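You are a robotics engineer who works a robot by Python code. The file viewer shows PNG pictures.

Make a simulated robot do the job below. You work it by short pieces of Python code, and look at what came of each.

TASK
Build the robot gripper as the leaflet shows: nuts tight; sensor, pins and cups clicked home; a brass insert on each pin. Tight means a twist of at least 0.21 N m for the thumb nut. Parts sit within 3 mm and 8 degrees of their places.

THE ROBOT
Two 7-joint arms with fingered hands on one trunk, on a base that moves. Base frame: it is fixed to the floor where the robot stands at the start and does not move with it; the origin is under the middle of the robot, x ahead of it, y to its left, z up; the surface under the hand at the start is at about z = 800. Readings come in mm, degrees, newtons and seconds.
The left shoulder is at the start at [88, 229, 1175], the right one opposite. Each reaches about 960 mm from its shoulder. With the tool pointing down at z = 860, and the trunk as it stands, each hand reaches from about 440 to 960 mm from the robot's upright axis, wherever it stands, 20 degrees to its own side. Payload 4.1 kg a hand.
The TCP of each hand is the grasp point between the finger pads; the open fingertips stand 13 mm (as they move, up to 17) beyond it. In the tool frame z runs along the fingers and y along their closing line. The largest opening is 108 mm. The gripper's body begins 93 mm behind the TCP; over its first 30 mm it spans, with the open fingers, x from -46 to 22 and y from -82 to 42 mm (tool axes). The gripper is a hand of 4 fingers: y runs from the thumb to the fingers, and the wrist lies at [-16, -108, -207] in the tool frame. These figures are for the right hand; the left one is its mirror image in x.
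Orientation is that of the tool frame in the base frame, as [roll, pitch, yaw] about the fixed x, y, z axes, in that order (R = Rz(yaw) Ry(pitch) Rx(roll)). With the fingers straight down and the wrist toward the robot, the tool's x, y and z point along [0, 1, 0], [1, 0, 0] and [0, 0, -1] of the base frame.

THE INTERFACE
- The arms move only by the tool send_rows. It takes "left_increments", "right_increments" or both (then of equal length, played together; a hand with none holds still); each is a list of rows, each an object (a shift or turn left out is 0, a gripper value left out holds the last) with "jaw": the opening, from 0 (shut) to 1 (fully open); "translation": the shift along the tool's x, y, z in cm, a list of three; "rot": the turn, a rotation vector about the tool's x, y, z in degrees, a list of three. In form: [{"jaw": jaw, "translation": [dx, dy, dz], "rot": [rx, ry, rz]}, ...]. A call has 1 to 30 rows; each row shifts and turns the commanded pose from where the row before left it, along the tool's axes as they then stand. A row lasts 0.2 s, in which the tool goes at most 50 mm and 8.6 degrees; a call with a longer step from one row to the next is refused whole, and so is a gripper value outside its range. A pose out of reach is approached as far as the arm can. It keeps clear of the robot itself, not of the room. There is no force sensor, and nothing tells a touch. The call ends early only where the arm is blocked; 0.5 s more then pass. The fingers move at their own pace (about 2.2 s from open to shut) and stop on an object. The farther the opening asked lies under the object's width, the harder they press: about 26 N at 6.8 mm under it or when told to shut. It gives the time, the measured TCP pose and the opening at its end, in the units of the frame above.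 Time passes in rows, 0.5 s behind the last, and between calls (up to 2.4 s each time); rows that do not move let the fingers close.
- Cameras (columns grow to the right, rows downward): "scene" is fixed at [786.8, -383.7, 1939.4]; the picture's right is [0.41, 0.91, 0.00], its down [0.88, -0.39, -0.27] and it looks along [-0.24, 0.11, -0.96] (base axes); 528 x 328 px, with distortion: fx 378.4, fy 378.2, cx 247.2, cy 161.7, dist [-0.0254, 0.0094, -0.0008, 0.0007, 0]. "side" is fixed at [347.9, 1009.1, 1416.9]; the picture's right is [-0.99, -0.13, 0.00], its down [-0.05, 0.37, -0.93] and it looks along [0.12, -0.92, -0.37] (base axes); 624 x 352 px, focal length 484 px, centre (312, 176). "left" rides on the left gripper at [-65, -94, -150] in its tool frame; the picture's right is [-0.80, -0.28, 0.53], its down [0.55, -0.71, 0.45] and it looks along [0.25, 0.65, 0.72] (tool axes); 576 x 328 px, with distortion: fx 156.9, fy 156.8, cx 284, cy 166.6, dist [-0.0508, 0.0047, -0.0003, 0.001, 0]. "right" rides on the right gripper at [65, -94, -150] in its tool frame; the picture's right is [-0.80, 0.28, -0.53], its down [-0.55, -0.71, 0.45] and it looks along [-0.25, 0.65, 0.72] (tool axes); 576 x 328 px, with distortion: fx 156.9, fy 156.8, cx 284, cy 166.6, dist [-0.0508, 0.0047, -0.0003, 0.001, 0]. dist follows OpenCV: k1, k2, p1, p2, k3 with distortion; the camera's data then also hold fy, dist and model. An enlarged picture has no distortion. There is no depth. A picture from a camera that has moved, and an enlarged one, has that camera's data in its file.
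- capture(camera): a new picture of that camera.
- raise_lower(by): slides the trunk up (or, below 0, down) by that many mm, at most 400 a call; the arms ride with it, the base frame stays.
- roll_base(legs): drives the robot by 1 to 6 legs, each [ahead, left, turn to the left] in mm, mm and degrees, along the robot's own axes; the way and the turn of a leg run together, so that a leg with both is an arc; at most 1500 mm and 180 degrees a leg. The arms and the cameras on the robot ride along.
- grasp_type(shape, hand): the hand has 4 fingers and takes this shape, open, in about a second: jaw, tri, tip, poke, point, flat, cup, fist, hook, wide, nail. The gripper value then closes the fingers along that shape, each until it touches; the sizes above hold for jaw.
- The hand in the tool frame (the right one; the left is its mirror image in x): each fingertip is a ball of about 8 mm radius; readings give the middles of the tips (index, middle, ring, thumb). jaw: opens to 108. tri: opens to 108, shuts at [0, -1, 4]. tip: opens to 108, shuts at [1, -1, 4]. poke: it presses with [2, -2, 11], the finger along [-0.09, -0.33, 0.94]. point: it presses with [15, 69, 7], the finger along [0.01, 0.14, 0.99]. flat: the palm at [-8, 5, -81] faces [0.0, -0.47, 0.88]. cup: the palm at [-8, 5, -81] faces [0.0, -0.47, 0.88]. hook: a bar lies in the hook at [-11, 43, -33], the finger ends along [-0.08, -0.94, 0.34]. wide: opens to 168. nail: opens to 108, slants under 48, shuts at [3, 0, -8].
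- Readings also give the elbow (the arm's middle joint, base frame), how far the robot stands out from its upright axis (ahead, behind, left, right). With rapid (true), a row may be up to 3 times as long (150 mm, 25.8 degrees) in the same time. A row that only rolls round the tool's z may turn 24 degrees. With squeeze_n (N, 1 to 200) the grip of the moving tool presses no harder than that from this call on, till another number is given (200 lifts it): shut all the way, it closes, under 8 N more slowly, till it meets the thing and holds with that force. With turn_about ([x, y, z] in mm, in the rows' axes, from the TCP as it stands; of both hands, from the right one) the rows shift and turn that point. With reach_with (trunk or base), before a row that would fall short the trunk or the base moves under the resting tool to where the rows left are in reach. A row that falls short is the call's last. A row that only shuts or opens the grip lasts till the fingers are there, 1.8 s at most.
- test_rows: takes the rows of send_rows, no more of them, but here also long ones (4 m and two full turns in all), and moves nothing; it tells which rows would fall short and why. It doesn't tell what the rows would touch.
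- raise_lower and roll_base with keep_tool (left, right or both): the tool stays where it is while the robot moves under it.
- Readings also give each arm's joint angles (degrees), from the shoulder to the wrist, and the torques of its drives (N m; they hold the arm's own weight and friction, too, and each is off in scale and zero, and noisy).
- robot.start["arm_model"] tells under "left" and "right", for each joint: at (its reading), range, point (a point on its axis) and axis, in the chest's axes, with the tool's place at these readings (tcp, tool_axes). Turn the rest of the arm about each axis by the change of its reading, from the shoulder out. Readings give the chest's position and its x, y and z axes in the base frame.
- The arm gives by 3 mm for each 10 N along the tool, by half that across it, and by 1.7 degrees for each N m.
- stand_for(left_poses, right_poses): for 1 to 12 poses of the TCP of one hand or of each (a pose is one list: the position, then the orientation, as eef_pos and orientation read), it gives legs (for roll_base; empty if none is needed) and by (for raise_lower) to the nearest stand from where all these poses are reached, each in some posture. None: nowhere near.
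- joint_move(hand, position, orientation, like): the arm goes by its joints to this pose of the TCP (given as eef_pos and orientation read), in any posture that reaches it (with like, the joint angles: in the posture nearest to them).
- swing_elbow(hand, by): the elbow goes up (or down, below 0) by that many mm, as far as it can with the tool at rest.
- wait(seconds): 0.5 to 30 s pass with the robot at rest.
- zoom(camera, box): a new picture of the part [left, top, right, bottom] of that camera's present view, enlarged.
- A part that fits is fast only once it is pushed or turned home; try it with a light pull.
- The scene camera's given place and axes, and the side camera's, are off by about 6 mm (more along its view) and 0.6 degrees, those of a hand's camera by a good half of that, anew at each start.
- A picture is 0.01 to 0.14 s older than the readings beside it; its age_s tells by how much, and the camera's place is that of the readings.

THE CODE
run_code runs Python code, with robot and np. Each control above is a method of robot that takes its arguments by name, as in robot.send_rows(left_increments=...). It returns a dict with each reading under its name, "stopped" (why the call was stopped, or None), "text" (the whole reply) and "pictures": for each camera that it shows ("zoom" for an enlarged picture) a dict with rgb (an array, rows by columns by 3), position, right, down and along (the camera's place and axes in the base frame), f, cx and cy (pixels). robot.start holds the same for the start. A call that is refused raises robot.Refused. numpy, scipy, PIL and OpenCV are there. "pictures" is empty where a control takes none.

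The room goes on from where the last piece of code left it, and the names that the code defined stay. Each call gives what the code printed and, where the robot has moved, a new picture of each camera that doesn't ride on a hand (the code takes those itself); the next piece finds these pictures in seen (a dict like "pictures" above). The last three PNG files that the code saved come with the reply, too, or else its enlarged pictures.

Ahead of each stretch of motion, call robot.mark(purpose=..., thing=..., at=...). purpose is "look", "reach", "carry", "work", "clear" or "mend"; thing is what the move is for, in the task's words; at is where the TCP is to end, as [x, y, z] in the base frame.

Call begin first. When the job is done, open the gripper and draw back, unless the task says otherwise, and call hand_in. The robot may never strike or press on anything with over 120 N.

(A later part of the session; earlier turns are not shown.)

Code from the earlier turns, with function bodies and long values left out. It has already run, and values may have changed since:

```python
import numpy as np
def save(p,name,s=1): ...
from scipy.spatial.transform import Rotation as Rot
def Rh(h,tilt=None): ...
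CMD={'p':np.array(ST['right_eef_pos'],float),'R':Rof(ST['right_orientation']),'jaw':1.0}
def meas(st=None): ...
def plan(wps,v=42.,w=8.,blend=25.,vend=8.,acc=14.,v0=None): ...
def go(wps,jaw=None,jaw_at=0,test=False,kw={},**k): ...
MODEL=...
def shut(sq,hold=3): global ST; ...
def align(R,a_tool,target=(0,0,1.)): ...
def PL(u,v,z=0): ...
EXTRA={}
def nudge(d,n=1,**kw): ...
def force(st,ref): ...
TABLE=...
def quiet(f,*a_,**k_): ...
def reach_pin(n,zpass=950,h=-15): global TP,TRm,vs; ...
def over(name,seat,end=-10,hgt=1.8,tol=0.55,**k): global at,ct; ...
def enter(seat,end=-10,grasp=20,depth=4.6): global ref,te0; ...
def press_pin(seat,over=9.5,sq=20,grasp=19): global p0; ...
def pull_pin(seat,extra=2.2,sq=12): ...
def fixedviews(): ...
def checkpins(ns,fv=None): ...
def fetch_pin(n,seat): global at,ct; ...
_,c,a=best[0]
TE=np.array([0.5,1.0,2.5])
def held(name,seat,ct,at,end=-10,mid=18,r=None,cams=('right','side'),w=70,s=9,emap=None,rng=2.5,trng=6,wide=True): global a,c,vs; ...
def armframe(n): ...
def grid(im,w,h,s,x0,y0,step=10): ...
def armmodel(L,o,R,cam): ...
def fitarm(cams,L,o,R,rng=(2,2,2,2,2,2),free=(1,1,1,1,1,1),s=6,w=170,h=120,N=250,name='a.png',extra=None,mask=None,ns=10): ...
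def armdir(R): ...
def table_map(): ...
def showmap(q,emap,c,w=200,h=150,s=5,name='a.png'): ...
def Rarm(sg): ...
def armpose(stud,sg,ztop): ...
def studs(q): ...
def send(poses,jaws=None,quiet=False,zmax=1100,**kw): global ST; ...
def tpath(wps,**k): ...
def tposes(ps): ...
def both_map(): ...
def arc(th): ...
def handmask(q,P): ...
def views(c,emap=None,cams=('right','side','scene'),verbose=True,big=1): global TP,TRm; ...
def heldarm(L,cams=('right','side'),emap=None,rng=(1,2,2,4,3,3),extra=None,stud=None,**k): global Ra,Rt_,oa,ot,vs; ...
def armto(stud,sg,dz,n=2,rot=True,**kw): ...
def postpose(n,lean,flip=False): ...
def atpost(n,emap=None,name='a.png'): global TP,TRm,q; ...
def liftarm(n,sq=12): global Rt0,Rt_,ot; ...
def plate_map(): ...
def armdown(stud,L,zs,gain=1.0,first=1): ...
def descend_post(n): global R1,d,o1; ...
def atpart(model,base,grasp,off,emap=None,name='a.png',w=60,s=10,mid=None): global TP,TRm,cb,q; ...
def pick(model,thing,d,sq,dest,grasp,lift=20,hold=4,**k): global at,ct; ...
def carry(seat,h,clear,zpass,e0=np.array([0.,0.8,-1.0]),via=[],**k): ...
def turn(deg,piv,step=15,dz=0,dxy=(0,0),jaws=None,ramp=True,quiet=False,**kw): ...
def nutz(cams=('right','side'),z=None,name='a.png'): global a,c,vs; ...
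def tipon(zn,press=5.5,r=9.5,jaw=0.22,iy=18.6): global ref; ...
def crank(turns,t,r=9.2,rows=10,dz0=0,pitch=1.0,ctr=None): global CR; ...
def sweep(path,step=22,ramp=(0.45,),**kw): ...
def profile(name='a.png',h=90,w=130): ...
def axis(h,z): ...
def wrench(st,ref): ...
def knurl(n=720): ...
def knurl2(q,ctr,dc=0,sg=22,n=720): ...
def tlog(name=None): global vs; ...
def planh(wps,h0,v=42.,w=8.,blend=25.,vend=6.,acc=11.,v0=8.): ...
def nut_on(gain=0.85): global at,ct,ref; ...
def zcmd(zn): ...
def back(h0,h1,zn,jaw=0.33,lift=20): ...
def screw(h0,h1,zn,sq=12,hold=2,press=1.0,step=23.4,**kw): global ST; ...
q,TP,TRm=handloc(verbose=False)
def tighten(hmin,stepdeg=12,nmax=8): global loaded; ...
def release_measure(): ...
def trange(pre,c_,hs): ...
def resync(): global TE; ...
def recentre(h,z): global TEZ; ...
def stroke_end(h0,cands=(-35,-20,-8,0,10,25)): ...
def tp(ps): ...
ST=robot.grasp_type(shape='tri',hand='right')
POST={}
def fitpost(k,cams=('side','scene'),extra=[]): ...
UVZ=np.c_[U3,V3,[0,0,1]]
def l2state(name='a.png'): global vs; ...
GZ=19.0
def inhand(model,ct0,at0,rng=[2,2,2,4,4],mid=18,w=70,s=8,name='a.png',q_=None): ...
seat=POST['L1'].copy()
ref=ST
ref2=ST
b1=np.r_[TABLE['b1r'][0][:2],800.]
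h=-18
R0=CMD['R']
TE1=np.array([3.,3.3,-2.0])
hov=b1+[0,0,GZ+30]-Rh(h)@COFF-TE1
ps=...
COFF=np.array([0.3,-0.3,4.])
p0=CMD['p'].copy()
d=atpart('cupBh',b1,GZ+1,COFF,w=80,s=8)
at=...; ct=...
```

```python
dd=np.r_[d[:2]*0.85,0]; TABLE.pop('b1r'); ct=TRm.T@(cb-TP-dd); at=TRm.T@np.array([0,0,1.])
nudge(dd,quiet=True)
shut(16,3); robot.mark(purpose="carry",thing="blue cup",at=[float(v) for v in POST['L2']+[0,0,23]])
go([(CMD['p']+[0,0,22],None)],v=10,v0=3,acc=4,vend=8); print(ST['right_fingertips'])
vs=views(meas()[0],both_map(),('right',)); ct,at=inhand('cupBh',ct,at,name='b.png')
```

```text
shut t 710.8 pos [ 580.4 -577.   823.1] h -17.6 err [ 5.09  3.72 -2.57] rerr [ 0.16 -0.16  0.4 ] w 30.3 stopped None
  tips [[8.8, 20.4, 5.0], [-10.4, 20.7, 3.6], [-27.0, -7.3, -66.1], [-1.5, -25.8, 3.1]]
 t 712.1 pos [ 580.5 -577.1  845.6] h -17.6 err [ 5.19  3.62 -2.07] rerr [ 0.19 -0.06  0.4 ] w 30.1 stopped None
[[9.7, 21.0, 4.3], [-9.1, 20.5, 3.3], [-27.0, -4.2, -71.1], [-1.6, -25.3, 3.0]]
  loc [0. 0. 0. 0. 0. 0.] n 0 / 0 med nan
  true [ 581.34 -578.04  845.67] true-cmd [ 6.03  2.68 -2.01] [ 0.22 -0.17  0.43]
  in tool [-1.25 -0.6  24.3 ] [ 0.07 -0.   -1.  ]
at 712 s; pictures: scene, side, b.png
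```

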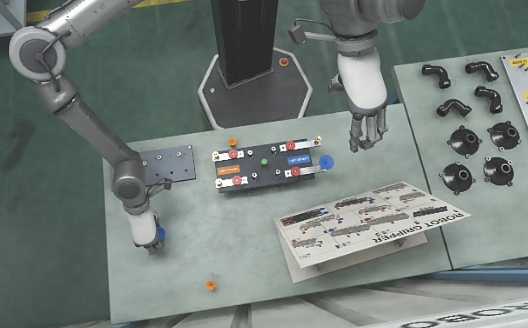

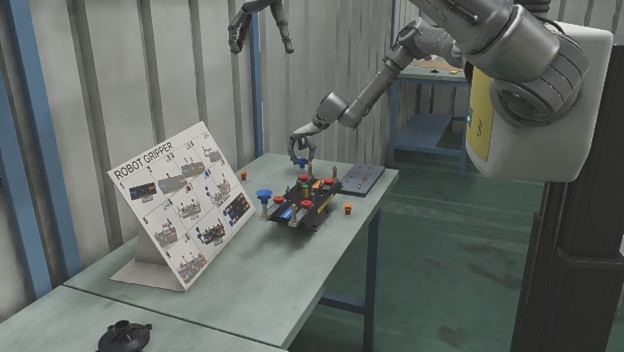

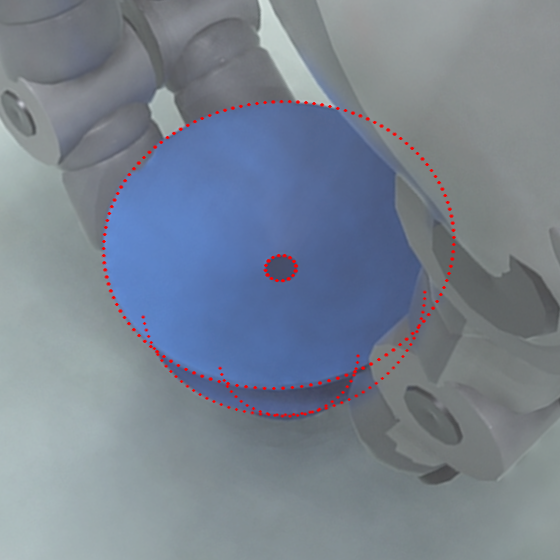

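```python
seat=POST['L2'].copy(); top=seat+[0,0,9]
at_=at*0.6+np.array([0,0,-0.4]); at_/=np.linalg.norm(at_)
R=align(Rh(25),at_); hov=top+[0,0,6]-R@ct-np.array([3.5,3.4,-2.0]); p0=CMD['p'].copy()
Ri=lambda f:Rot.from_rotvec(Rot.from_matrix(R@CMD['R'].T).as_rotvec()*f).as_matrix()@CMD['R']
ps=plan([(np.r_[570,-470,974],Ri(0.25)),(np.r_[hov[:2],974],R),(hov,R)],v=46,w=8,v0=9,vend=5,acc=10,blend=[60,16])
if tp(ps+[(hov-[0,0,22],R)]):
    send(ps); print(ST['right_fingertips'],ST['right_joint angles'])
    ct,at=held('cupB',top,ct,at,end=0,mid=12,w=76,s=8,wide=False); print(TE)
```

```text
19 every row is in reach
 t 716.2 pos [521.8 -47.6 953.9] h 25.3 err [ 1.83  2.5  -2.43] rerr [ 0.03 -0.11  0.3 ] w 29.9 stopped None
[[9.7, 21.0, 4.3], [-9.1, 20.5, 3.3], [-27.0, -4.2, -71.1], [-1.6, -25.3, 3.0]] [72.9, 51.1, -96.5, 132.6, 25.8, -64.4, 91.5]
  loc [-1.37  0.17 -0.51  0.15 -0.12  0.13] n 444 / 538 med 0.45
  true [521.91 -46.08 953.67] true-cmd [ 1.94  4.02 -2.66] [-0.07 -0.09  0.25]
  end off [-2.58  0.65  6.77] tilt [-0.14  1.51] in tool [-0.69 -1.53 22.88] [ 0.06  0.01 -1.  ] scores [2189]
[ 1.94  4.02 -2.66]
at 716 s; pictures: scene, side, a.png
```

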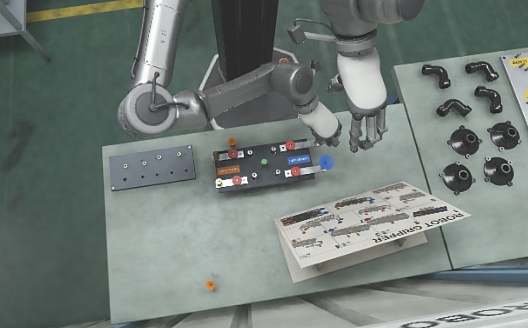

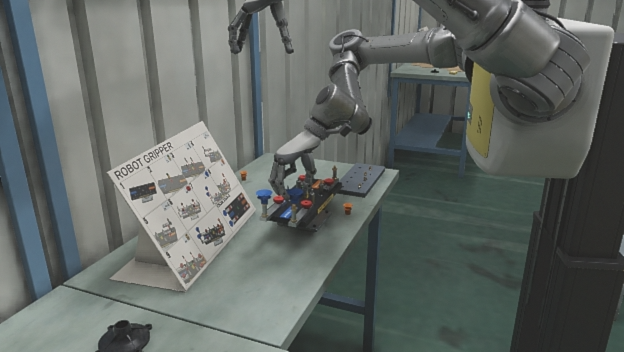

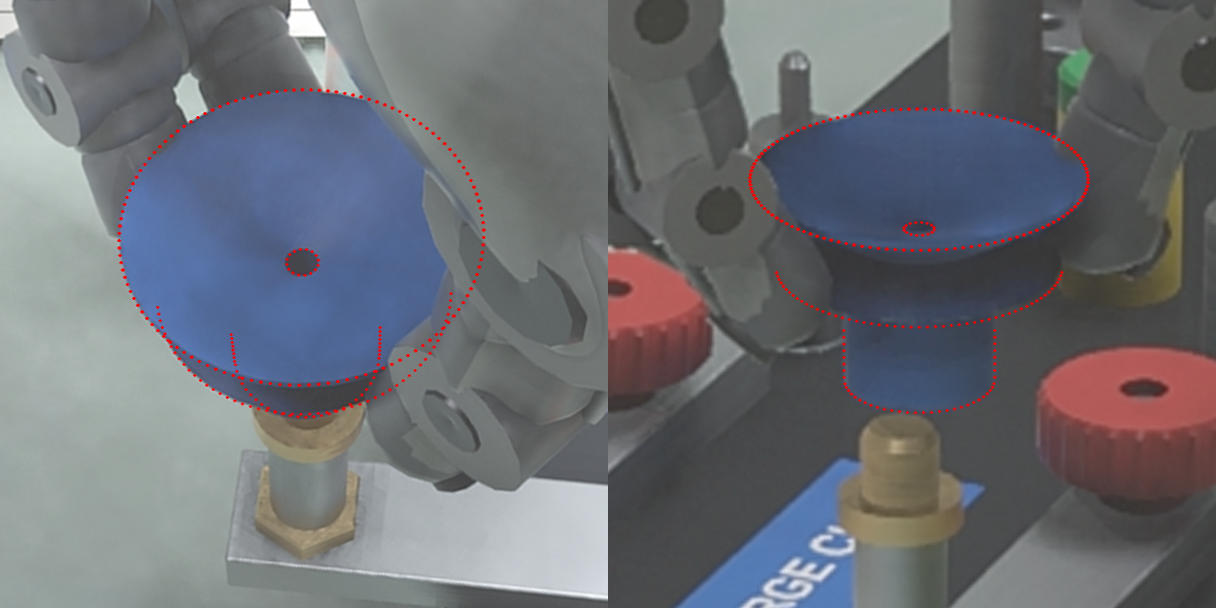

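```python
robot.mark(purpose="work",thing="blue cup",at=[float(v) for v in seat+[0,0,22]])
e=c-top; ref=ST; p0=CMD['p']-np.r_[e[:2]*0.97,0]; g=e[2]
send([(p0-[0,0,z],CMD['R']) for z in (1.5,4,g,g+2,g+4.5,g+7,g+9.3)],quiet=True)
ct,at=held('cupB',seat,ct,at,end=0,mid=12,w=76,s=8,wide=False); print('  F',force(ST,ref),TE,ST['right_fingertips'])
```

```text
loc [-1.59 -0.7   1.05  0.07 -0.07  0.14] n 393 / 496 med 0.47
  true [524.52 -47.38 938.65] true-cmd [ 2.05  3.35 -1.61] [-0.01 -0.21  0.24]
  end off [ 0.26 -0.56  0.67] tilt [-0.47  1.37] in tool [-0.71 -1.35 22.97] [ 0.06  0.01 -1.  ] scores [2250]
  F [-2.44 -1.36  0.19] [ 2.05  3.35 -1.61] [[9.7, 21.0, 4.3], [-9.1, 20.5, 3.3], [-27.0, -4.2, -71.1], [-1.6, -25.3, 3.0]]
at 718 s; pictures: scene, side, a.png
```

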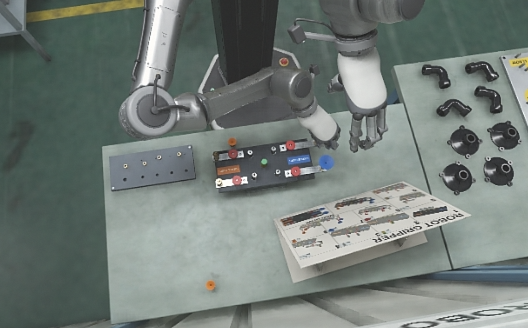

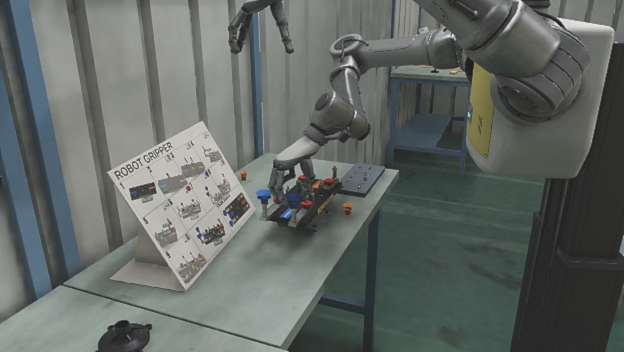

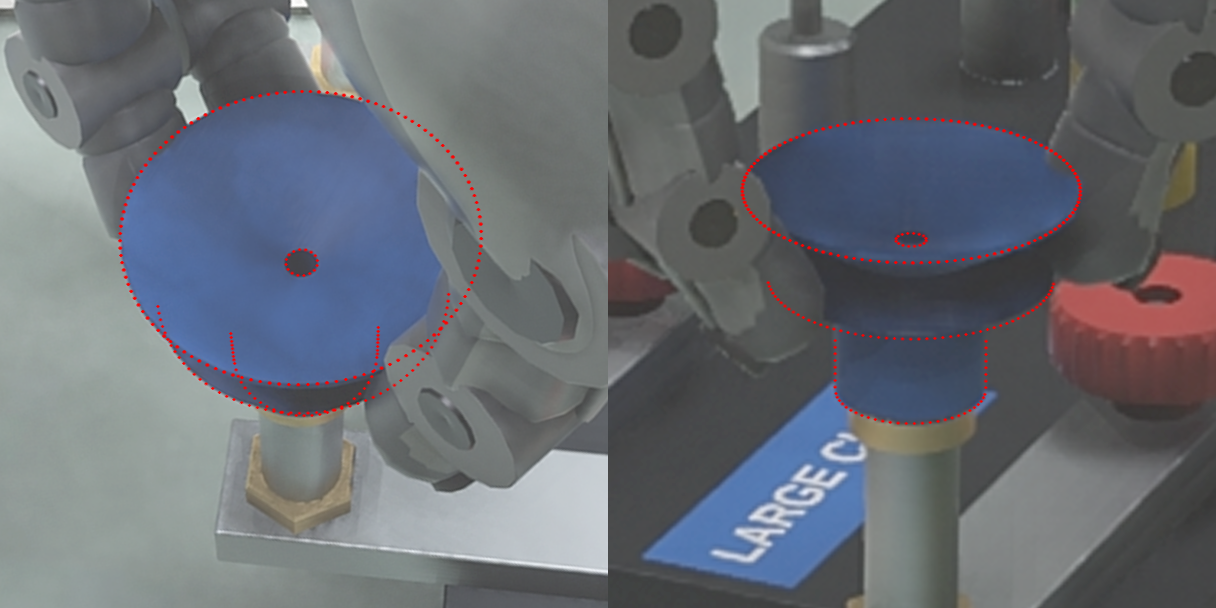

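```python
pS=CMD['p'].copy()
send([(pS-[0,0,z],CMD['R']) for z in (2,4,5.5,6.5)],quiet=True)
ct,at=held('cupB',seat,ct,at,end=0,mid=12,w=76,s=8,wide=False); F1=force(ST,ref); print('  F',F1,TE,ST['right_fingertips'])
lagz=TE[2]-(-1.8); print('lag',lagz)
p0=CMD['p'].copy(); up=max(lagz,0)+2.8
send([(p0+[0,0,up*f],CMD['R']) for f in (0.4,0.75,1)],quiet=True)
ct,at=held('cupB',seat,ct,at,end=0,mid=12,w=76,s=8,wide=False); print('  F',force(ST,ref),TE,ST['right_fingertips'])
```

```text
loc [-0.93  0.16  0.66 -0.04 -0.07  0.15] n 390 / 485 med 0.47
  true [524.84 -46.96 935.63] true-cmd [2.37 3.77 1.87] [-0.01 -0.3   0.26]
  end off [ 0.06 -0.55 -0.24] tilt [-0.02  1.63] in tool [-0.76 -2.01 20.84] [ 0.06  0.02 -1.  ] scores [2240]
  F [ 0.02  0.81 -6.74] [2.37 3.77 1.87] [[10.5, 19.5, 4.5], [-8.7, 20.4, 2.2], [-27.0, -4.2, -71.1], [-1.6, -25.3, 3.0]]
lag 3.6725422502698164
  loc [-0.6  -0.88  0.18  0.09 -0.06  0.06] n 390 / 498 med 0.49
  true [524.68 -47.19 936.72] true-cmd [ 2.21  3.54 -3.51] [-0.07 -0.13  0.19]
  end off [ 0.01 -0.53 -0.21] tilt [0.15 1.52] in tool [-0.63 -1.74 21.92] [ 0.06  0.02 -1.  ] scores [2223]
  F [ 0.38 -0.77  2.5 ] [ 2.21  3.54 -3.51] [[10.5, 19.5, 4.5], [-8.8, 19.5, 3.5], [-27.0, -4.2, -71.1], [-1.6, -25.3, 3.0]]
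at 720 s; pictures: scene, side, a.png
```

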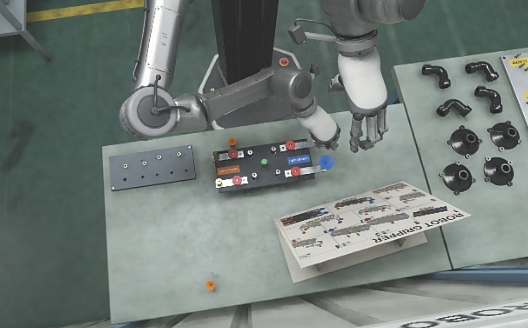

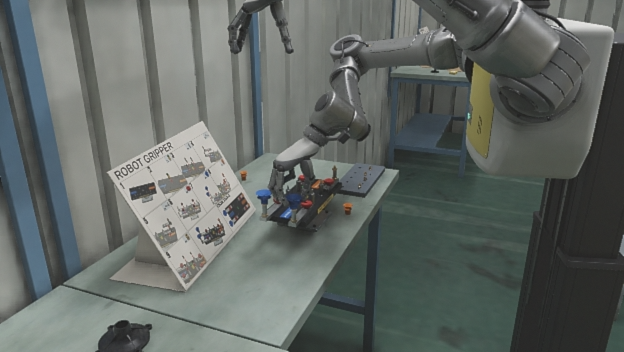

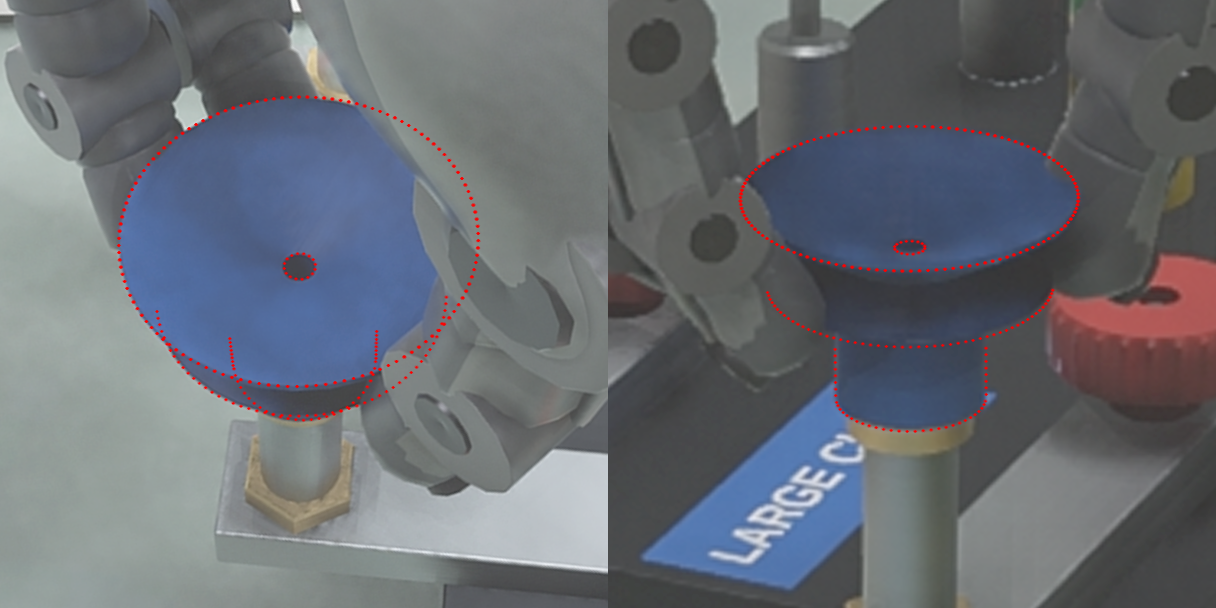

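```python
p0=CMD['p'].copy()
send([(p0+[0,0,z],CMD['R']) for z in (1,2)],quiet=True)
ct,at=held('cupB',seat,ct,at,end=0,mid=12,w=76,s=8,wide=False); print('  F',force(ST,ref),TE,ST['right_fingertips'])
```

```text
loc [-1.24 -0.48 -0.85  0.06 -0.09 -0.01] n 415 / 512 med 0.47
  true [525.06 -46.81 940.43] true-cmd [ 2.59  3.92 -1.8 ] [-0.05 -0.22  0.2 ]
  end off [ 0.23 -0.32  3.87] tilt [0.66 1.42] in tool [-0.69 -1.99 21.54] [ 0.06  0.02 -1.  ] scores [2156]
  F [-1.44 -1.38  0.97] [ 2.59  3.92 -1.8 ] [[10.5, 19.5, 4.5], [-8.8, 19.5, 3.5], [-27.0, -4.2, -71.1], [-1.6, -25.3, 3.0]]
at 722 s; pictures: scene, side, a.png
```

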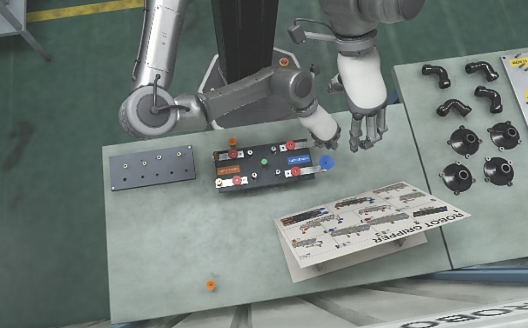

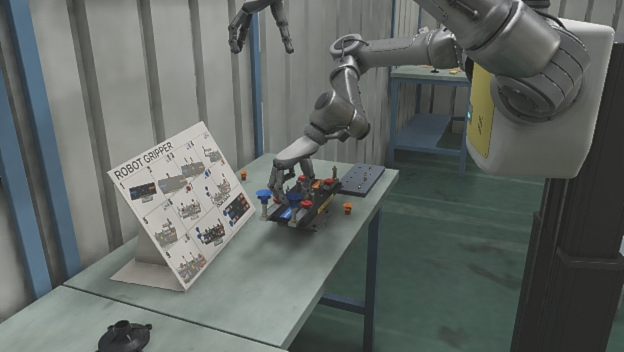

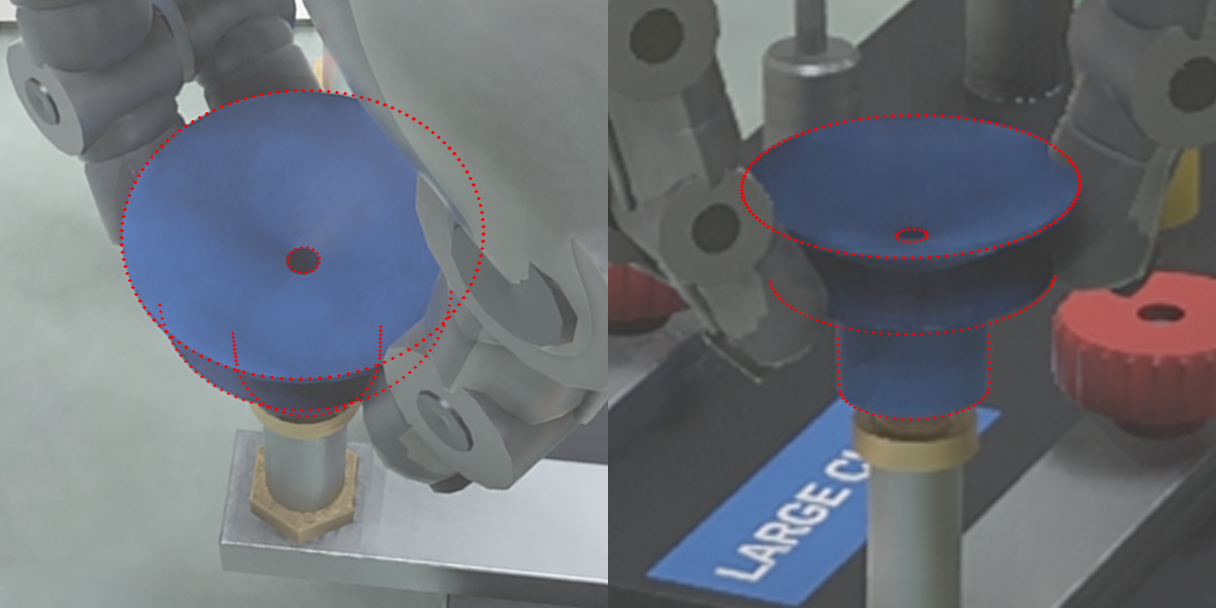

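```python
robot.mark(purpose="work",thing="blue cup",at=[float(v) for v in seat+[0,0,21]])
p0=CMD['p'].copy(); R0=CMD['R']; g=c[2]-seat[2]
send([(p0+[0,0,z],R0) for z in (3,7,9.5)],quiet=True)
ct,at=held('cupB',top,ct,at,end=0,mid=12,w=76,s=8,wide=False); ref=ST; TEf=TE.copy()
e=c-top; p0=CMD['p']-np.r_[e[:2]*0.7,0]; g=e[2]
send([(p0-[0,0,z],R0) for z in (g*0.6,g+1.5,g+4.5,g+7.5,g+10,g+12.5,g+14.5,g+15.5)],quiet=True)
ct,at=held('cupB',seat,ct,at,end=0,mid=12,w=76,s=8,wide=False); print('  F',force(ST,ref),TE,ST['right_fingertips'])
lagz=TE[2]-(-1.8); print('lag',lagz)
p0=CMD['p'].copy(); up=max(lagz,0)+2.6
send([(p0+[0,0,up*f],CMD['R']) for f in (0.4,0.75,1)],quiet=True)
ct,at=held('cupB',seat,ct,at,end=0,mid=12,w=76,s=8,wide=False); print('  F',force(ST,ref),TE,ST['right_fingertips'])
```

```text
loc [-1.68 -0.82  0.75  0.07 -0.06 -0.  ] n 441 / 543 med 0.46
  true [524.46 -46.7  949.25] true-cmd [ 1.98  4.02 -2.48] [-0.02 -0.19  0.23]
  end off [-0.4  -0.15  3.68] tilt [0.86 1.33] in tool [-0.64 -1.99 21.55] [ 0.05  0.03 -1.  ] scores [2232]
  loc [-0.7  -0.18 -0.9   0.03 -0.06  0.1 ] n 388 / 481 med 0.48
  true [524.89 -46.61 933.88] true-cmd [2.13 4.01 1.33] [-0.05 -0.32  0.24]
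  end off [ 0.03 -0.55 -0.27] tilt [0.23 1.57] in tool [-0.97 -2.22 19.11] [ 0.06  0.02 -1.  ] scores [2224]
  F [ 0.09 -0.61 -5.28] [2.13 4.01 1.33] [[9.4, 19.8, 3.3], [-9.2, 19.9, 2.5], [-27.0, -4.2, -71.1], [-1.6, -25.3, 3.0]]
lag 3.128068745295013
  loc [-1.14 -0.52  0.6   0.11 -0.08  0.07] n 393 / 493 med 0.50
  true [524.71 -46.76 934.67] true-cmd [ 1.96  3.86 -3.6 ] [-0.1  -0.18  0.2 ]
  end off [ 0.06 -0.6  -0.23] tilt [0.09 1.64] in tool [-1.   -1.94 19.87] [ 0.06  0.02 -1.  ] scores [2254]
  F [-0.02 -1.83  2.47] [ 1.96  3.86 -3.6 ] [[9.4, 19.8, 3.3], [-9.3, 20.1, 3.9], [-27.0, -4.2, -71.1], [-1.6, -25.3, 3.0]]
at 726 s; pictures: scene, side, a.png
```

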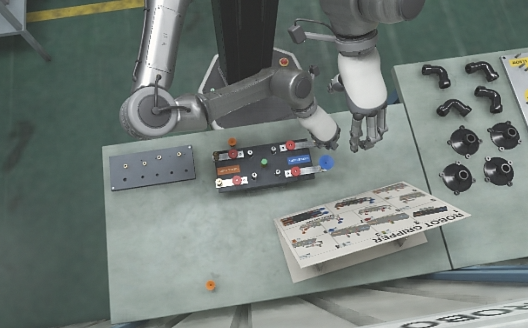

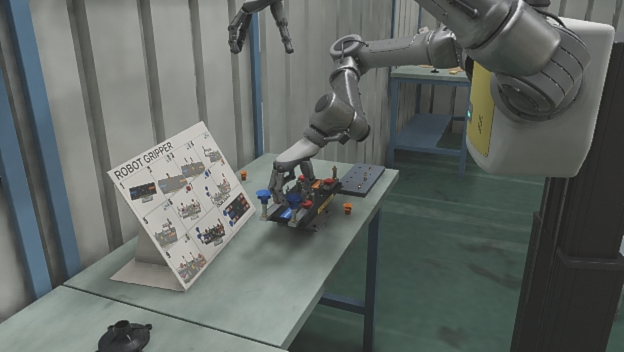

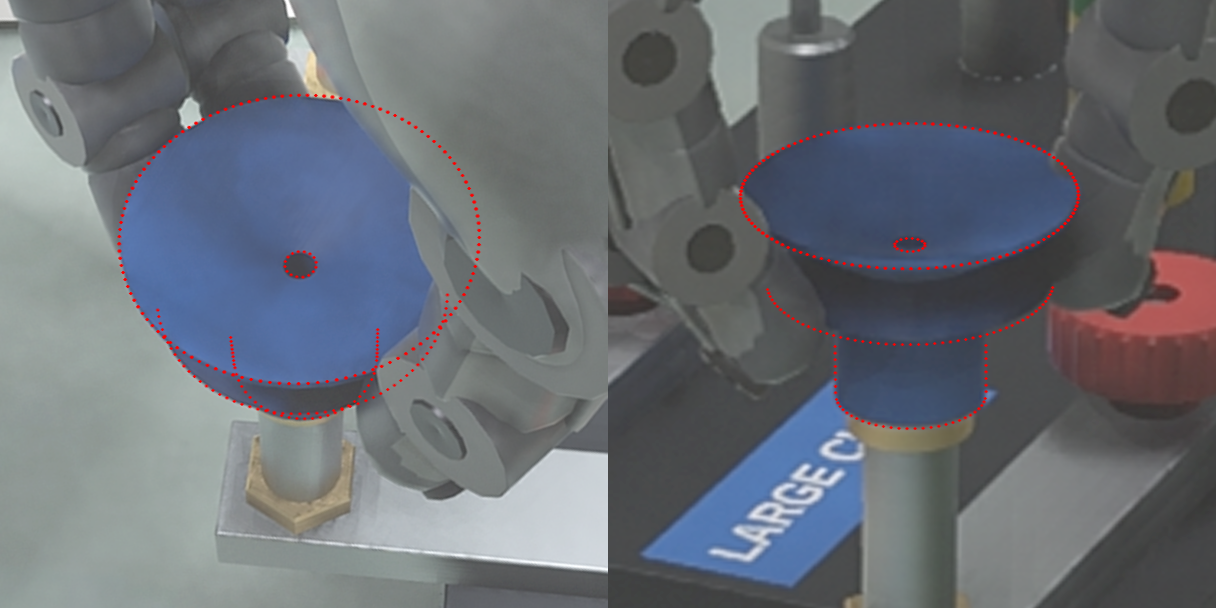

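```python
EXTRA['cBN']=(POST['L2']+[0,0,28],21.)
o1=np.r_[TABLE['o1r'][0][:2],800.]; o2=np.r_[TABLE['o2r'][0][:2],800.]; print((o1-PL(0,0,0))@UVZ)
TOFF=np.array([0.3,-1.,3.9]); GO=20.; TE1=np.array([3.,3.3,-2.0])
p0=CMD['p'].copy(); pz=np.r_[p0[:2],972]
for h in (250,238):
    hov=o1+[0,0,GO+30]-Rh(h)@TOFF-TE1
    seq=[(pz,CMD['R'])]+[(pz+(np.r_[hov[:2],950]-pz)*f,Rh(25+(h-25)*f)) for f in np.linspace(0,1,9)[1:]]+[(np.r_[hov[:2],900],Rh(h)),(hov,Rh(h)),(hov-[0,0,30],Rh(h)),(np.r_[hov[:2],900],Rh(h)),(np.r_[hov[:2],965],Rh(h+10))]
    for h2 in (345,320,300):
        pp=POST['S2']+[0,0,40]-TE1
        s2=seq+[(np.r_[hov[:2],965]+(np.r_[pp[:2],965]-np.r_[hov[:2],965])*f,Rh(h+10+(h2-h-10)*f)) for f in (.25,.5,.75,1)]+[(pp,Rh(h2)),(pp-[0,0,22],Rh(h2))]
        print(h,h2,end=' '); tp(s2)
```

```text
[ -81.58 -100.79  -70.05]
250 345 20 every row is in reach
250 320 20 every row is in reach
250 300 20 every row is in reach
238 345 20 every row is in reach
238 320 20 every row is in reach
238 300 20 every row is in reach
at 726 s; pictures: scene, side
```

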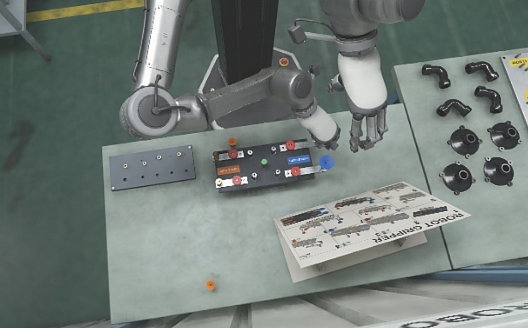

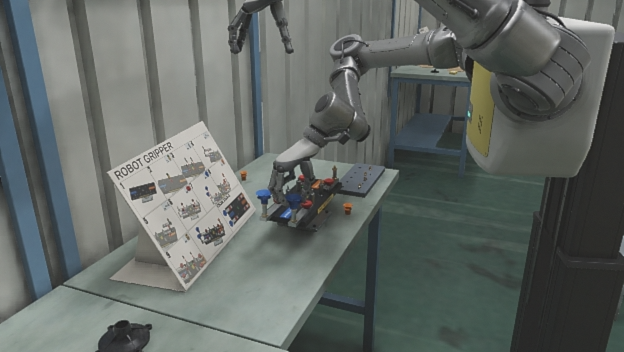

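```python
h=252; hov=o1+[0,0,GO+32]-Rh(h)@TOFF-TE1; p0=CMD['p'].copy(); R0=CMD['R']
robot.mark(purpose="reach",thing="orange cup",at=[float(v) for v in o1+[0,0,GO+4]])
ps=[(p0-[0,0,2.2],R0),(p0-[0,0,2.2],R0),(p0-[0,0,1.5],R0)]+plan([(np.r_[p0[:2],975],Rh(25))],v=18,v0=6,acc=7,vend=8)
send(ps,[0.5]+[None]*(len(ps)-1),quiet=True)
ST=robot.grasp_type(shape='tip',hand='right'); print(ST['right_width'],ST['right_eef_pos'])
ps=planh([(np.r_[470,-150,975],130),(np.r_[hov[:2],965],h),(hov,h)],25,v=36,w=19,blend=[30,22],v0=10,acc=10,vend=6)
send(ps,[0.37]+[None]*(len(ps)-1),rapid=True); print(ST['right_joint angles'])
MODEL['cupOh']=dict(seg=[(0.5,8.25,5,8.25)],circ=[(0.1,8.2,'f'),(16,11,'f'),(27.9,12.9),(27.9,12.9),(21,1.9),(21,1.9)])
d=atpart('cupOh',o1,GO,TOFF,w=90,s=8)
```

```text
104.7 [526.7, -46.8, 971.9]
 t 733.5 pos [ 401.7 -271.1  854.8] h -107.6 err [ 4.48  2.65 -3.1 ] rerr [ 0.19 -0.06  0.4 ] w 38.5 stopped None
[91.4, 42.3, -127.7, 111.6, -93.3, 73.9, 11.9]
  loc [-0.21 -0.62  1.52  0.02 -0.   -0.02] n 429 / 564 med 0.53
  true [ 401.11 -271.56  856.03] true-cmd [ 3.89  2.18 -1.87] [ 0.25 -0.02  0.3 ]
  part shift [-0.15  0.05] to go [ -1.04   1.15 -32.14] in tool [-1.31 -0.64 32.14]
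at 734 s; pictures: scene, side, a.png
```

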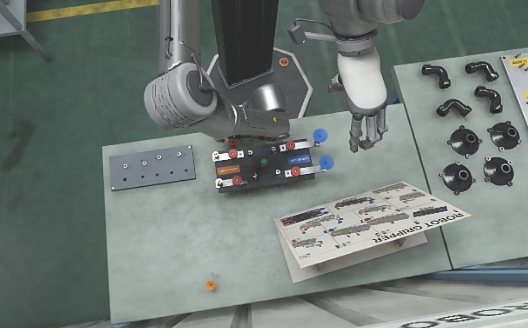

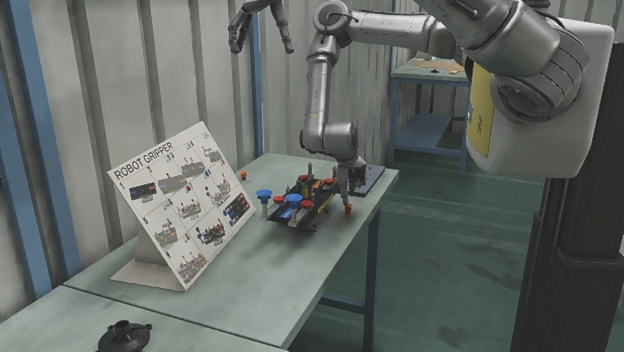

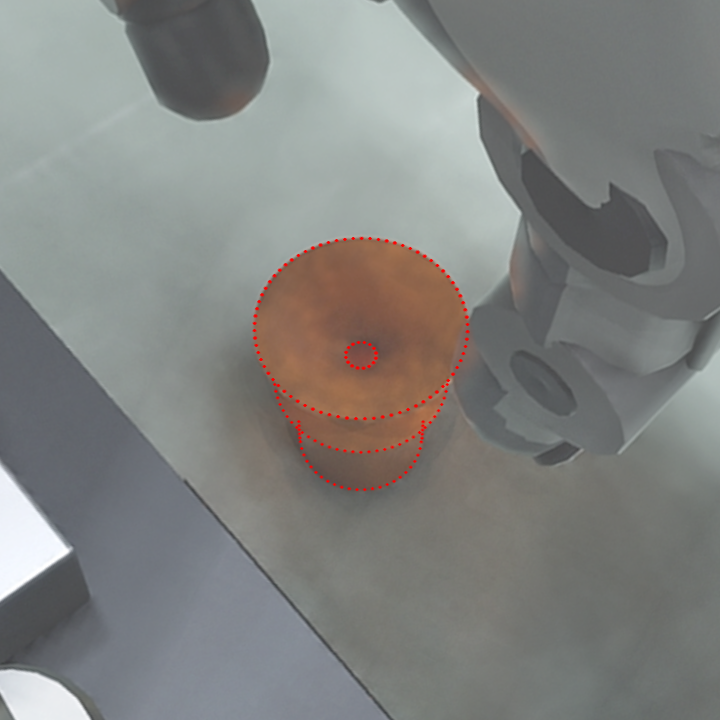

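```python
MODEL['cupOh']=dict(seg=[(0.5,8.25,4,8.25)],circ=[(0.1,8.2,'f'),(16,11,'f'),(27.9,12.9),(27.9,12.9)])
p0=CMD['p'].copy()
go([(p0+[d[0],d[1],-10],None),(p0+d+[0,0,0.3],None)],v=12,v0=5,acc=5,vend=3,blend=6)
d=atpart('cupOh',o1,GO,TOFF,w=90,s=8); print(TE,ST['right_fingertips'])
```

```text
t 734.9 pos [ 400.7 -268.   823.3] h -107.6 err [ 4.52  4.6  -2.76] rerr [ 0.19 -0.06  0.4 ] w 38.5 stopped None
  loc [ 0.77 -0.12 -0.5  -0.    0.05 -0.06] n 234 / 378 med 0.90
  true [ 399.45 -270.87  823.75] true-cmd [ 3.27  1.73 -2.31] [ 0.16 -0.05  0.21]
  part shift [-0.13 -0.07] to go [0.63 0.34 0.15] in tool [ 0.5  -0.52 -0.14]
[ 3.27  1.73 -2.31] [[0.1, 28.8, 3.2], [-8.8, -4.8, -51.2], [-27.2, -8.2, -59.7], [-1.7, -28.1, 2.9]]
at 735 s; pictures: scene, side, a.png
```

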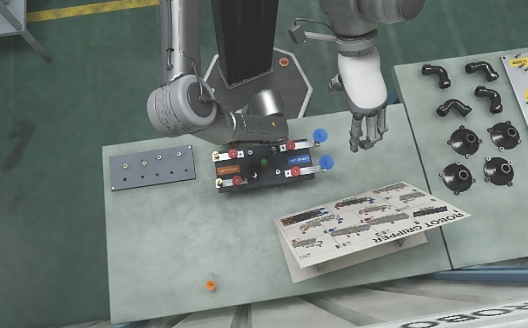

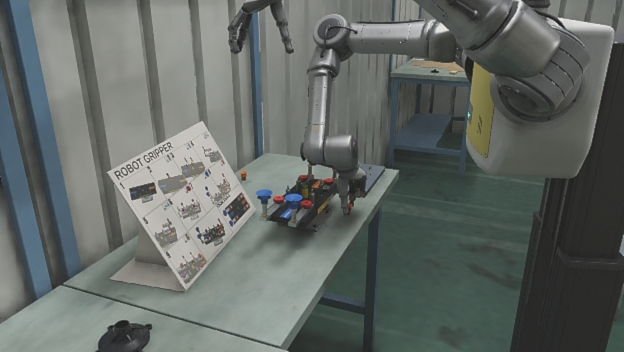

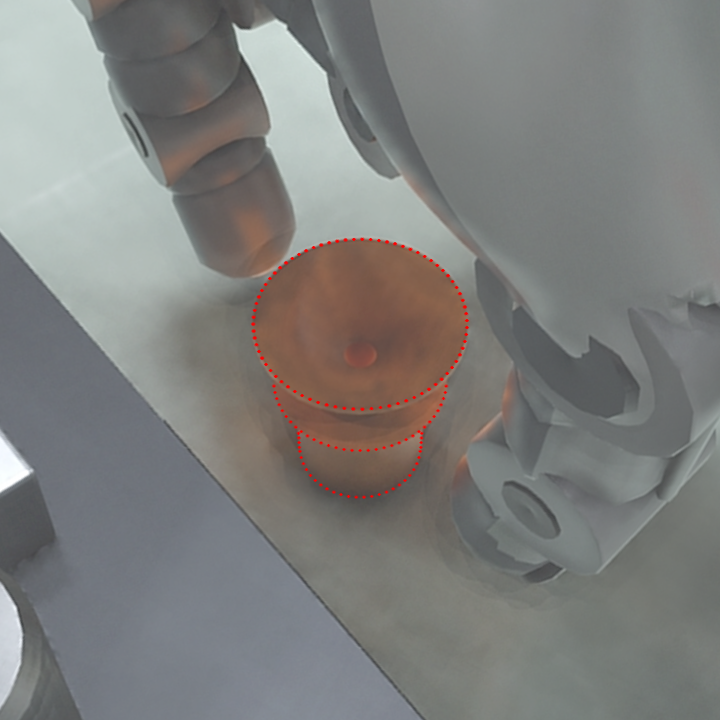

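```python
MODEL['cupOh']['circ']+=[(21,1.9)]
TABLE.pop('o1r'); ct=TRm.T@(cb-TP); at=TRm.T@np.array([0,0,1.])
shut(11,3); robot.mark(purpose="carry",thing="orange cup",at=[float(v) for v in POST['S2']+[0,0,23]])
go([(CMD['p']+[0,0,22],None)],v=10,v0=3,acc=4,vend=8); print(ST['right_fingertips'])
vs=views(meas()[0],both_map(),('right',)); ct,at=inhand('cupOh',ct,at,rng=[2.5,2,2,8,4],name='b.png')
```

```text
shut t 737.2 pos [ 400.7 -268.   823.4] h -107.6 err [ 4.52  4.6  -2.66] rerr [ 0.19 -0.06  0.4 ] w 18.8 stopped None
  tips [[-0.1, 16.5, 4.2], [-8.2, -3.3, -61.6], [-27.3, -5.5, -69.9], [-0.2, -16.9, 3.7]]
 t 738.5 pos [ 399.1 -269.8  844.7] h -107.6 err [ 2.92  2.8  -3.36] rerr [ 0.26 -0.19  0.4 ] w 18.8 stopped None
[[-0.1, 16.5, 4.2], [-9.2, -3.0, -62.3], [-26.4, -4.4, -70.6], [-0.2, -16.9, 3.7]]
  loc [ 0.71 -0.47  0.29  0.12 -0.01 -0.03] n 327 / 447 med 0.65
  true [ 398.3  -271.22  846.36] true-cmd [ 2.12  1.38 -1.7 ] [ 0.33 -0.2   0.31]
  in tool [ 0.83 -0.97 21.69] [ 0.02 -0.01 -1.  ]
at 739 s; pictures: scene, side, b.png
```

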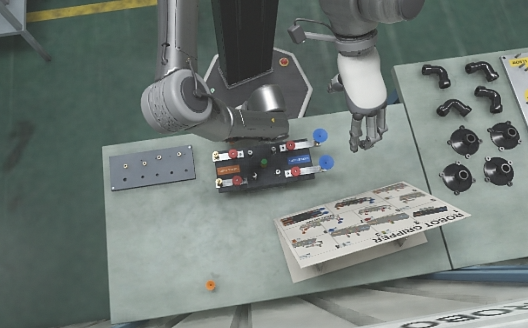

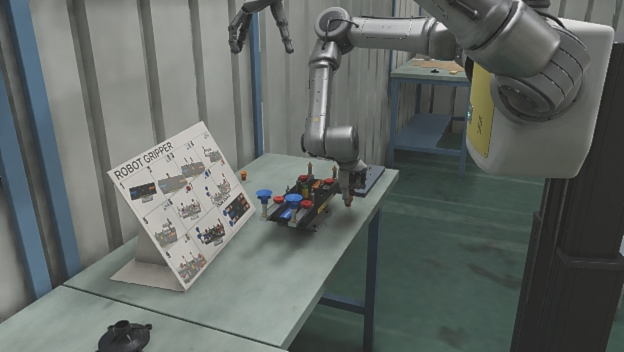

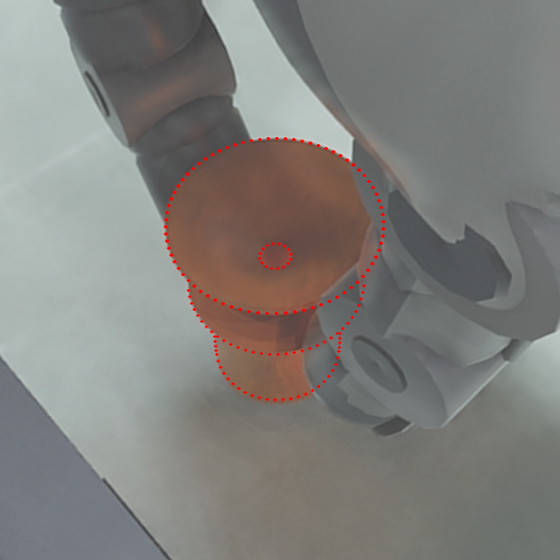

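```python
save(np.hstack([fitpost('S2',('side','scene'),[vs[0]]),fitpost('S1',('side','scene'),[vs[0]])]),'b.png')
print((POST['S2']-PL(0,0,0))@UVZ,(POST['S1']-PL(0,0,0))@UVZ)
```

```text
S2 [ 446.24 -336.54  880.  ] shift [0.01 0.1 ]
S1 [ 523.41 -358.05  880.  ] shift [ 0.08 -0.12]
[-134.46  -39.56   44.95] [-135.22   40.55   44.95]
at 739 s; pictures: b.png
```

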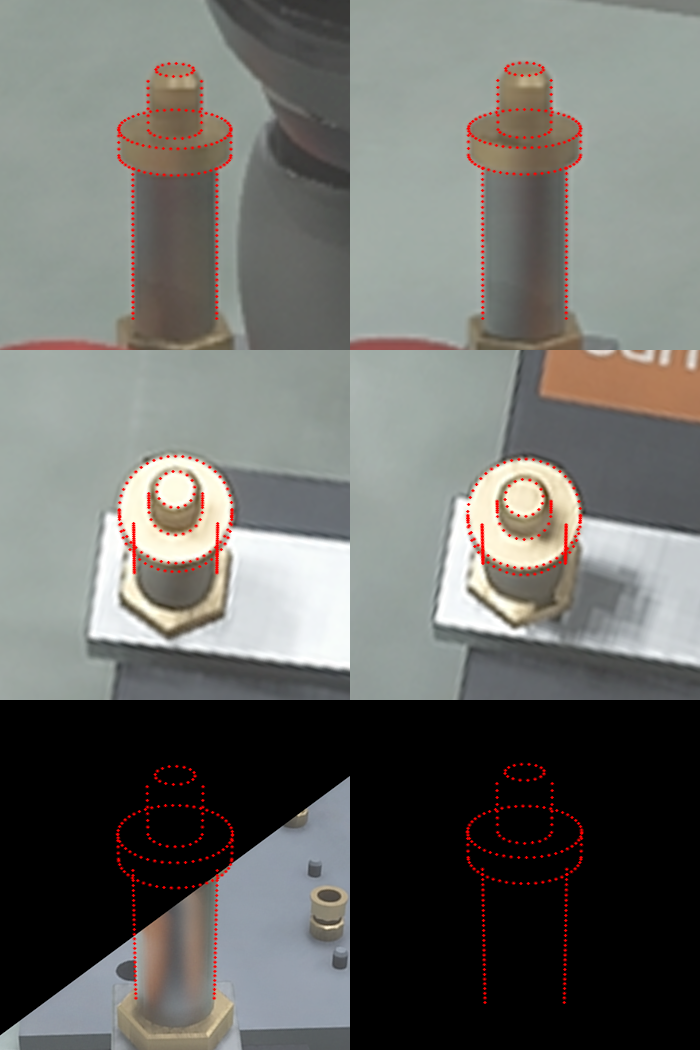

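```python
seat=POST['S2'].copy(); top=seat+[0,0,9]; h=345
hov=top+[0,0,6]-Rh(h)@ct-np.array([2.6,3.0,-2.0]); p0=CMD['p'].copy()
ps=planh([(np.r_[p0[:2],935],254),(np.r_[p0[:2]*0.7+hov[:2]*0.3,970],280),(np.r_[hov[:2],968],h-2),(hov,h)],252,v=34,w=8.3,blend=[20,20,10],v0=9,acc=9,vend=4)
if tp(ps+[(hov-[0,0,22],Rh(h))]):
    send(ps); print(ST['right_fingertips'],ST['right_joint angles'])
    ct,at=held('cupO',top,ct,at,end=0,mid=12,w=64,s=9,wide=False); print(TE)
```

```text
18 every row is in reach
 t 742.4 pos [ 447.4 -338.3  951.3] h -14.9 err [ 3.04  2.29 -2.39] rerr [-0.15 -0.17  0.1 ] w 18.8 stopped None
[[-0.1, 16.5, 4.2], [-9.2, -3.0, -62.3], [-26.4, -4.4, -70.6], [-0.2, -16.9, 3.7]] [97.2, 82.7, -122.7, 137.8, -146.6, 60.4, -68.4]
  loc [-0.91 -0.39  0.04  0.05  0.02  0.1 ] n 720 / 855 med 0.42
  true [ 447.88 -337.63  951.95] true-cmd [ 3.52  2.96 -1.74] [-0.19  0.01  0.15]
  end off [0.53 0.13 5.65] tilt [1.74 0.04] in tool [ 0.97 -1.4  22.29] [ 0.01  0.03 -1.  ] scores [1908]
[ 3.52  2.96 -1.74]
at 742 s; pictures: scene, side, a.png
```

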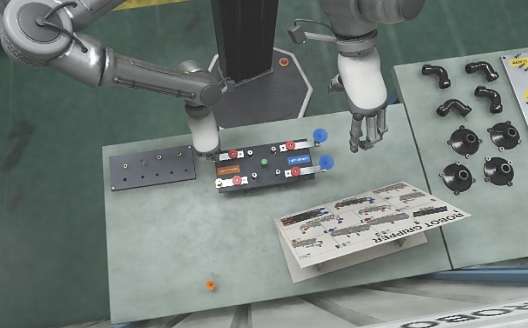

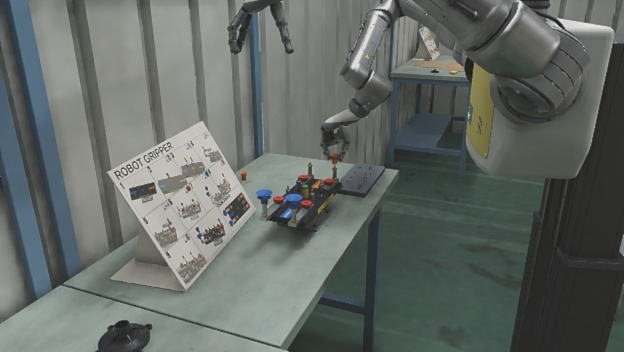

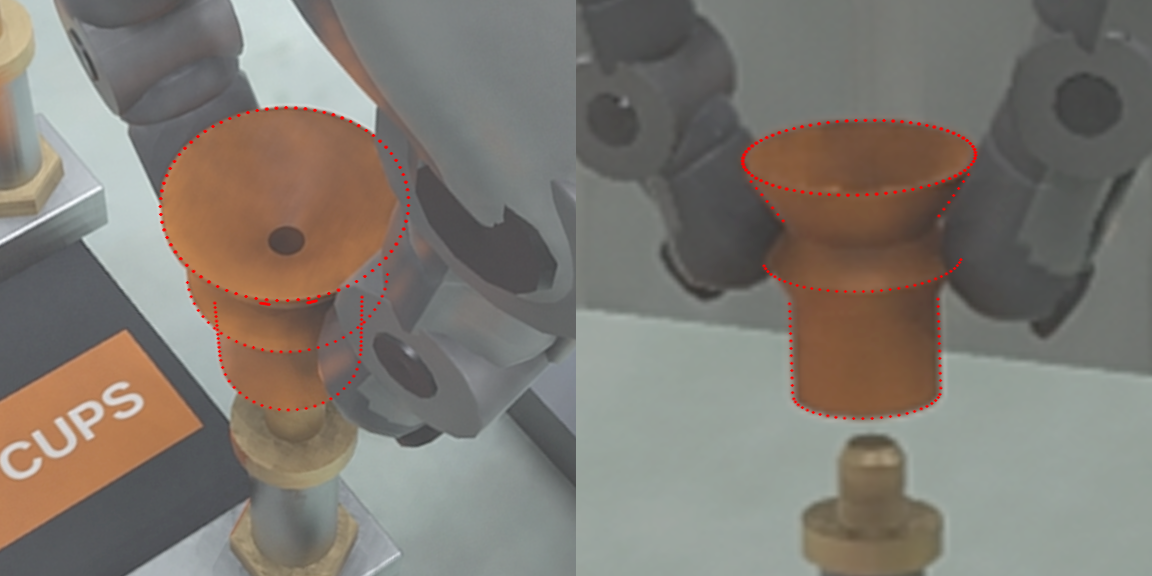

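```python
def cup_on(model,thing,over=4.5):
    global ref,ct,at,TEf
    robot.mark(purpose="work",thing=thing,at=[float(v) for v in seat+[0,0,21]])
    e=c-top; ref=ST; TEf=TE.copy(); p0=CMD['p']-np.r_[e[:2]*0.9,0]; g=e[2]
    send([(p0-[0,0,z],CMD['R']) for z in (g*0.3,g*0.7,g+1,g+3.5,g+6.5,g+9)],quiet=True)
    ct,at=held(model,seat,ct,at,end=0,mid=12,w=64,s=9,wide=False); print('  F',force(ST,ref),TE,ST['right_fingertips'])
    e=c-seat
    if e[2]<3 and np.linalg.norm(a[:2])<0.1:
        p0=CMD['p'].copy(); dz=max(e[2],0)+over
        send([(p0-[0,0,dz*f],CMD['R']) for f in (.35,.7,1)],quiet=True)
        ct,at=held(model,seat,ct,at,end=0,mid=12,w=64,s=9,wide=False); print('  F',force(ST,ref),TE,ST['right_fingertips'])
cup_on('cupO','orange cup')
```

```text
loc [ 0.36  0.03 -0.81  0.16  0.09  0.04] n 646 / 789 med 0.44
  true [ 447.44 -337.84  937.57] true-cmd [ 3.56  2.87 -1.47] [-0.15 -0.06  0.04]
  end off [ 0.22 -0.22  0.54] tilt [0.56 0.38] in tool [ 0.85 -1.26 22.03] [ 0.01  0.01 -1.  ] scores [1885]
  F [ 2.13 -0.1   0.73] [ 3.56  2.87 -1.47] [[0.1, 15.3, 4.6], [-9.2, -3.0, -62.3], [-26.4, -4.4, -70.6], [-0.1, -17.9, 3.5]]
  loc [ 0.52  0.14 -1.03  0.11  0.01  0.07] n 650 / 766 med 0.45
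  true [ 447.69 -337.46  934.66] true-cmd [3.81 3.25 0.66] [-0.19 -0.17  0.08]
  end off [-0.   -0.11  0.12] tilt [0.23 0.29] in tool [ 0.46 -1.68 19.53] [ 0.    0.01 -1.  ] scores [1918]
  F [ 3.36  1.16 -5.81] [3.81 3.25 0.66] [[1.1, 14.6, 3.6], [-9.6, -3.4, -63.0], [-26.4, -4.4, -70.6], [-0.1, -17.9, 3.5]]
at 745 s; pictures: scene, side, a.png
```

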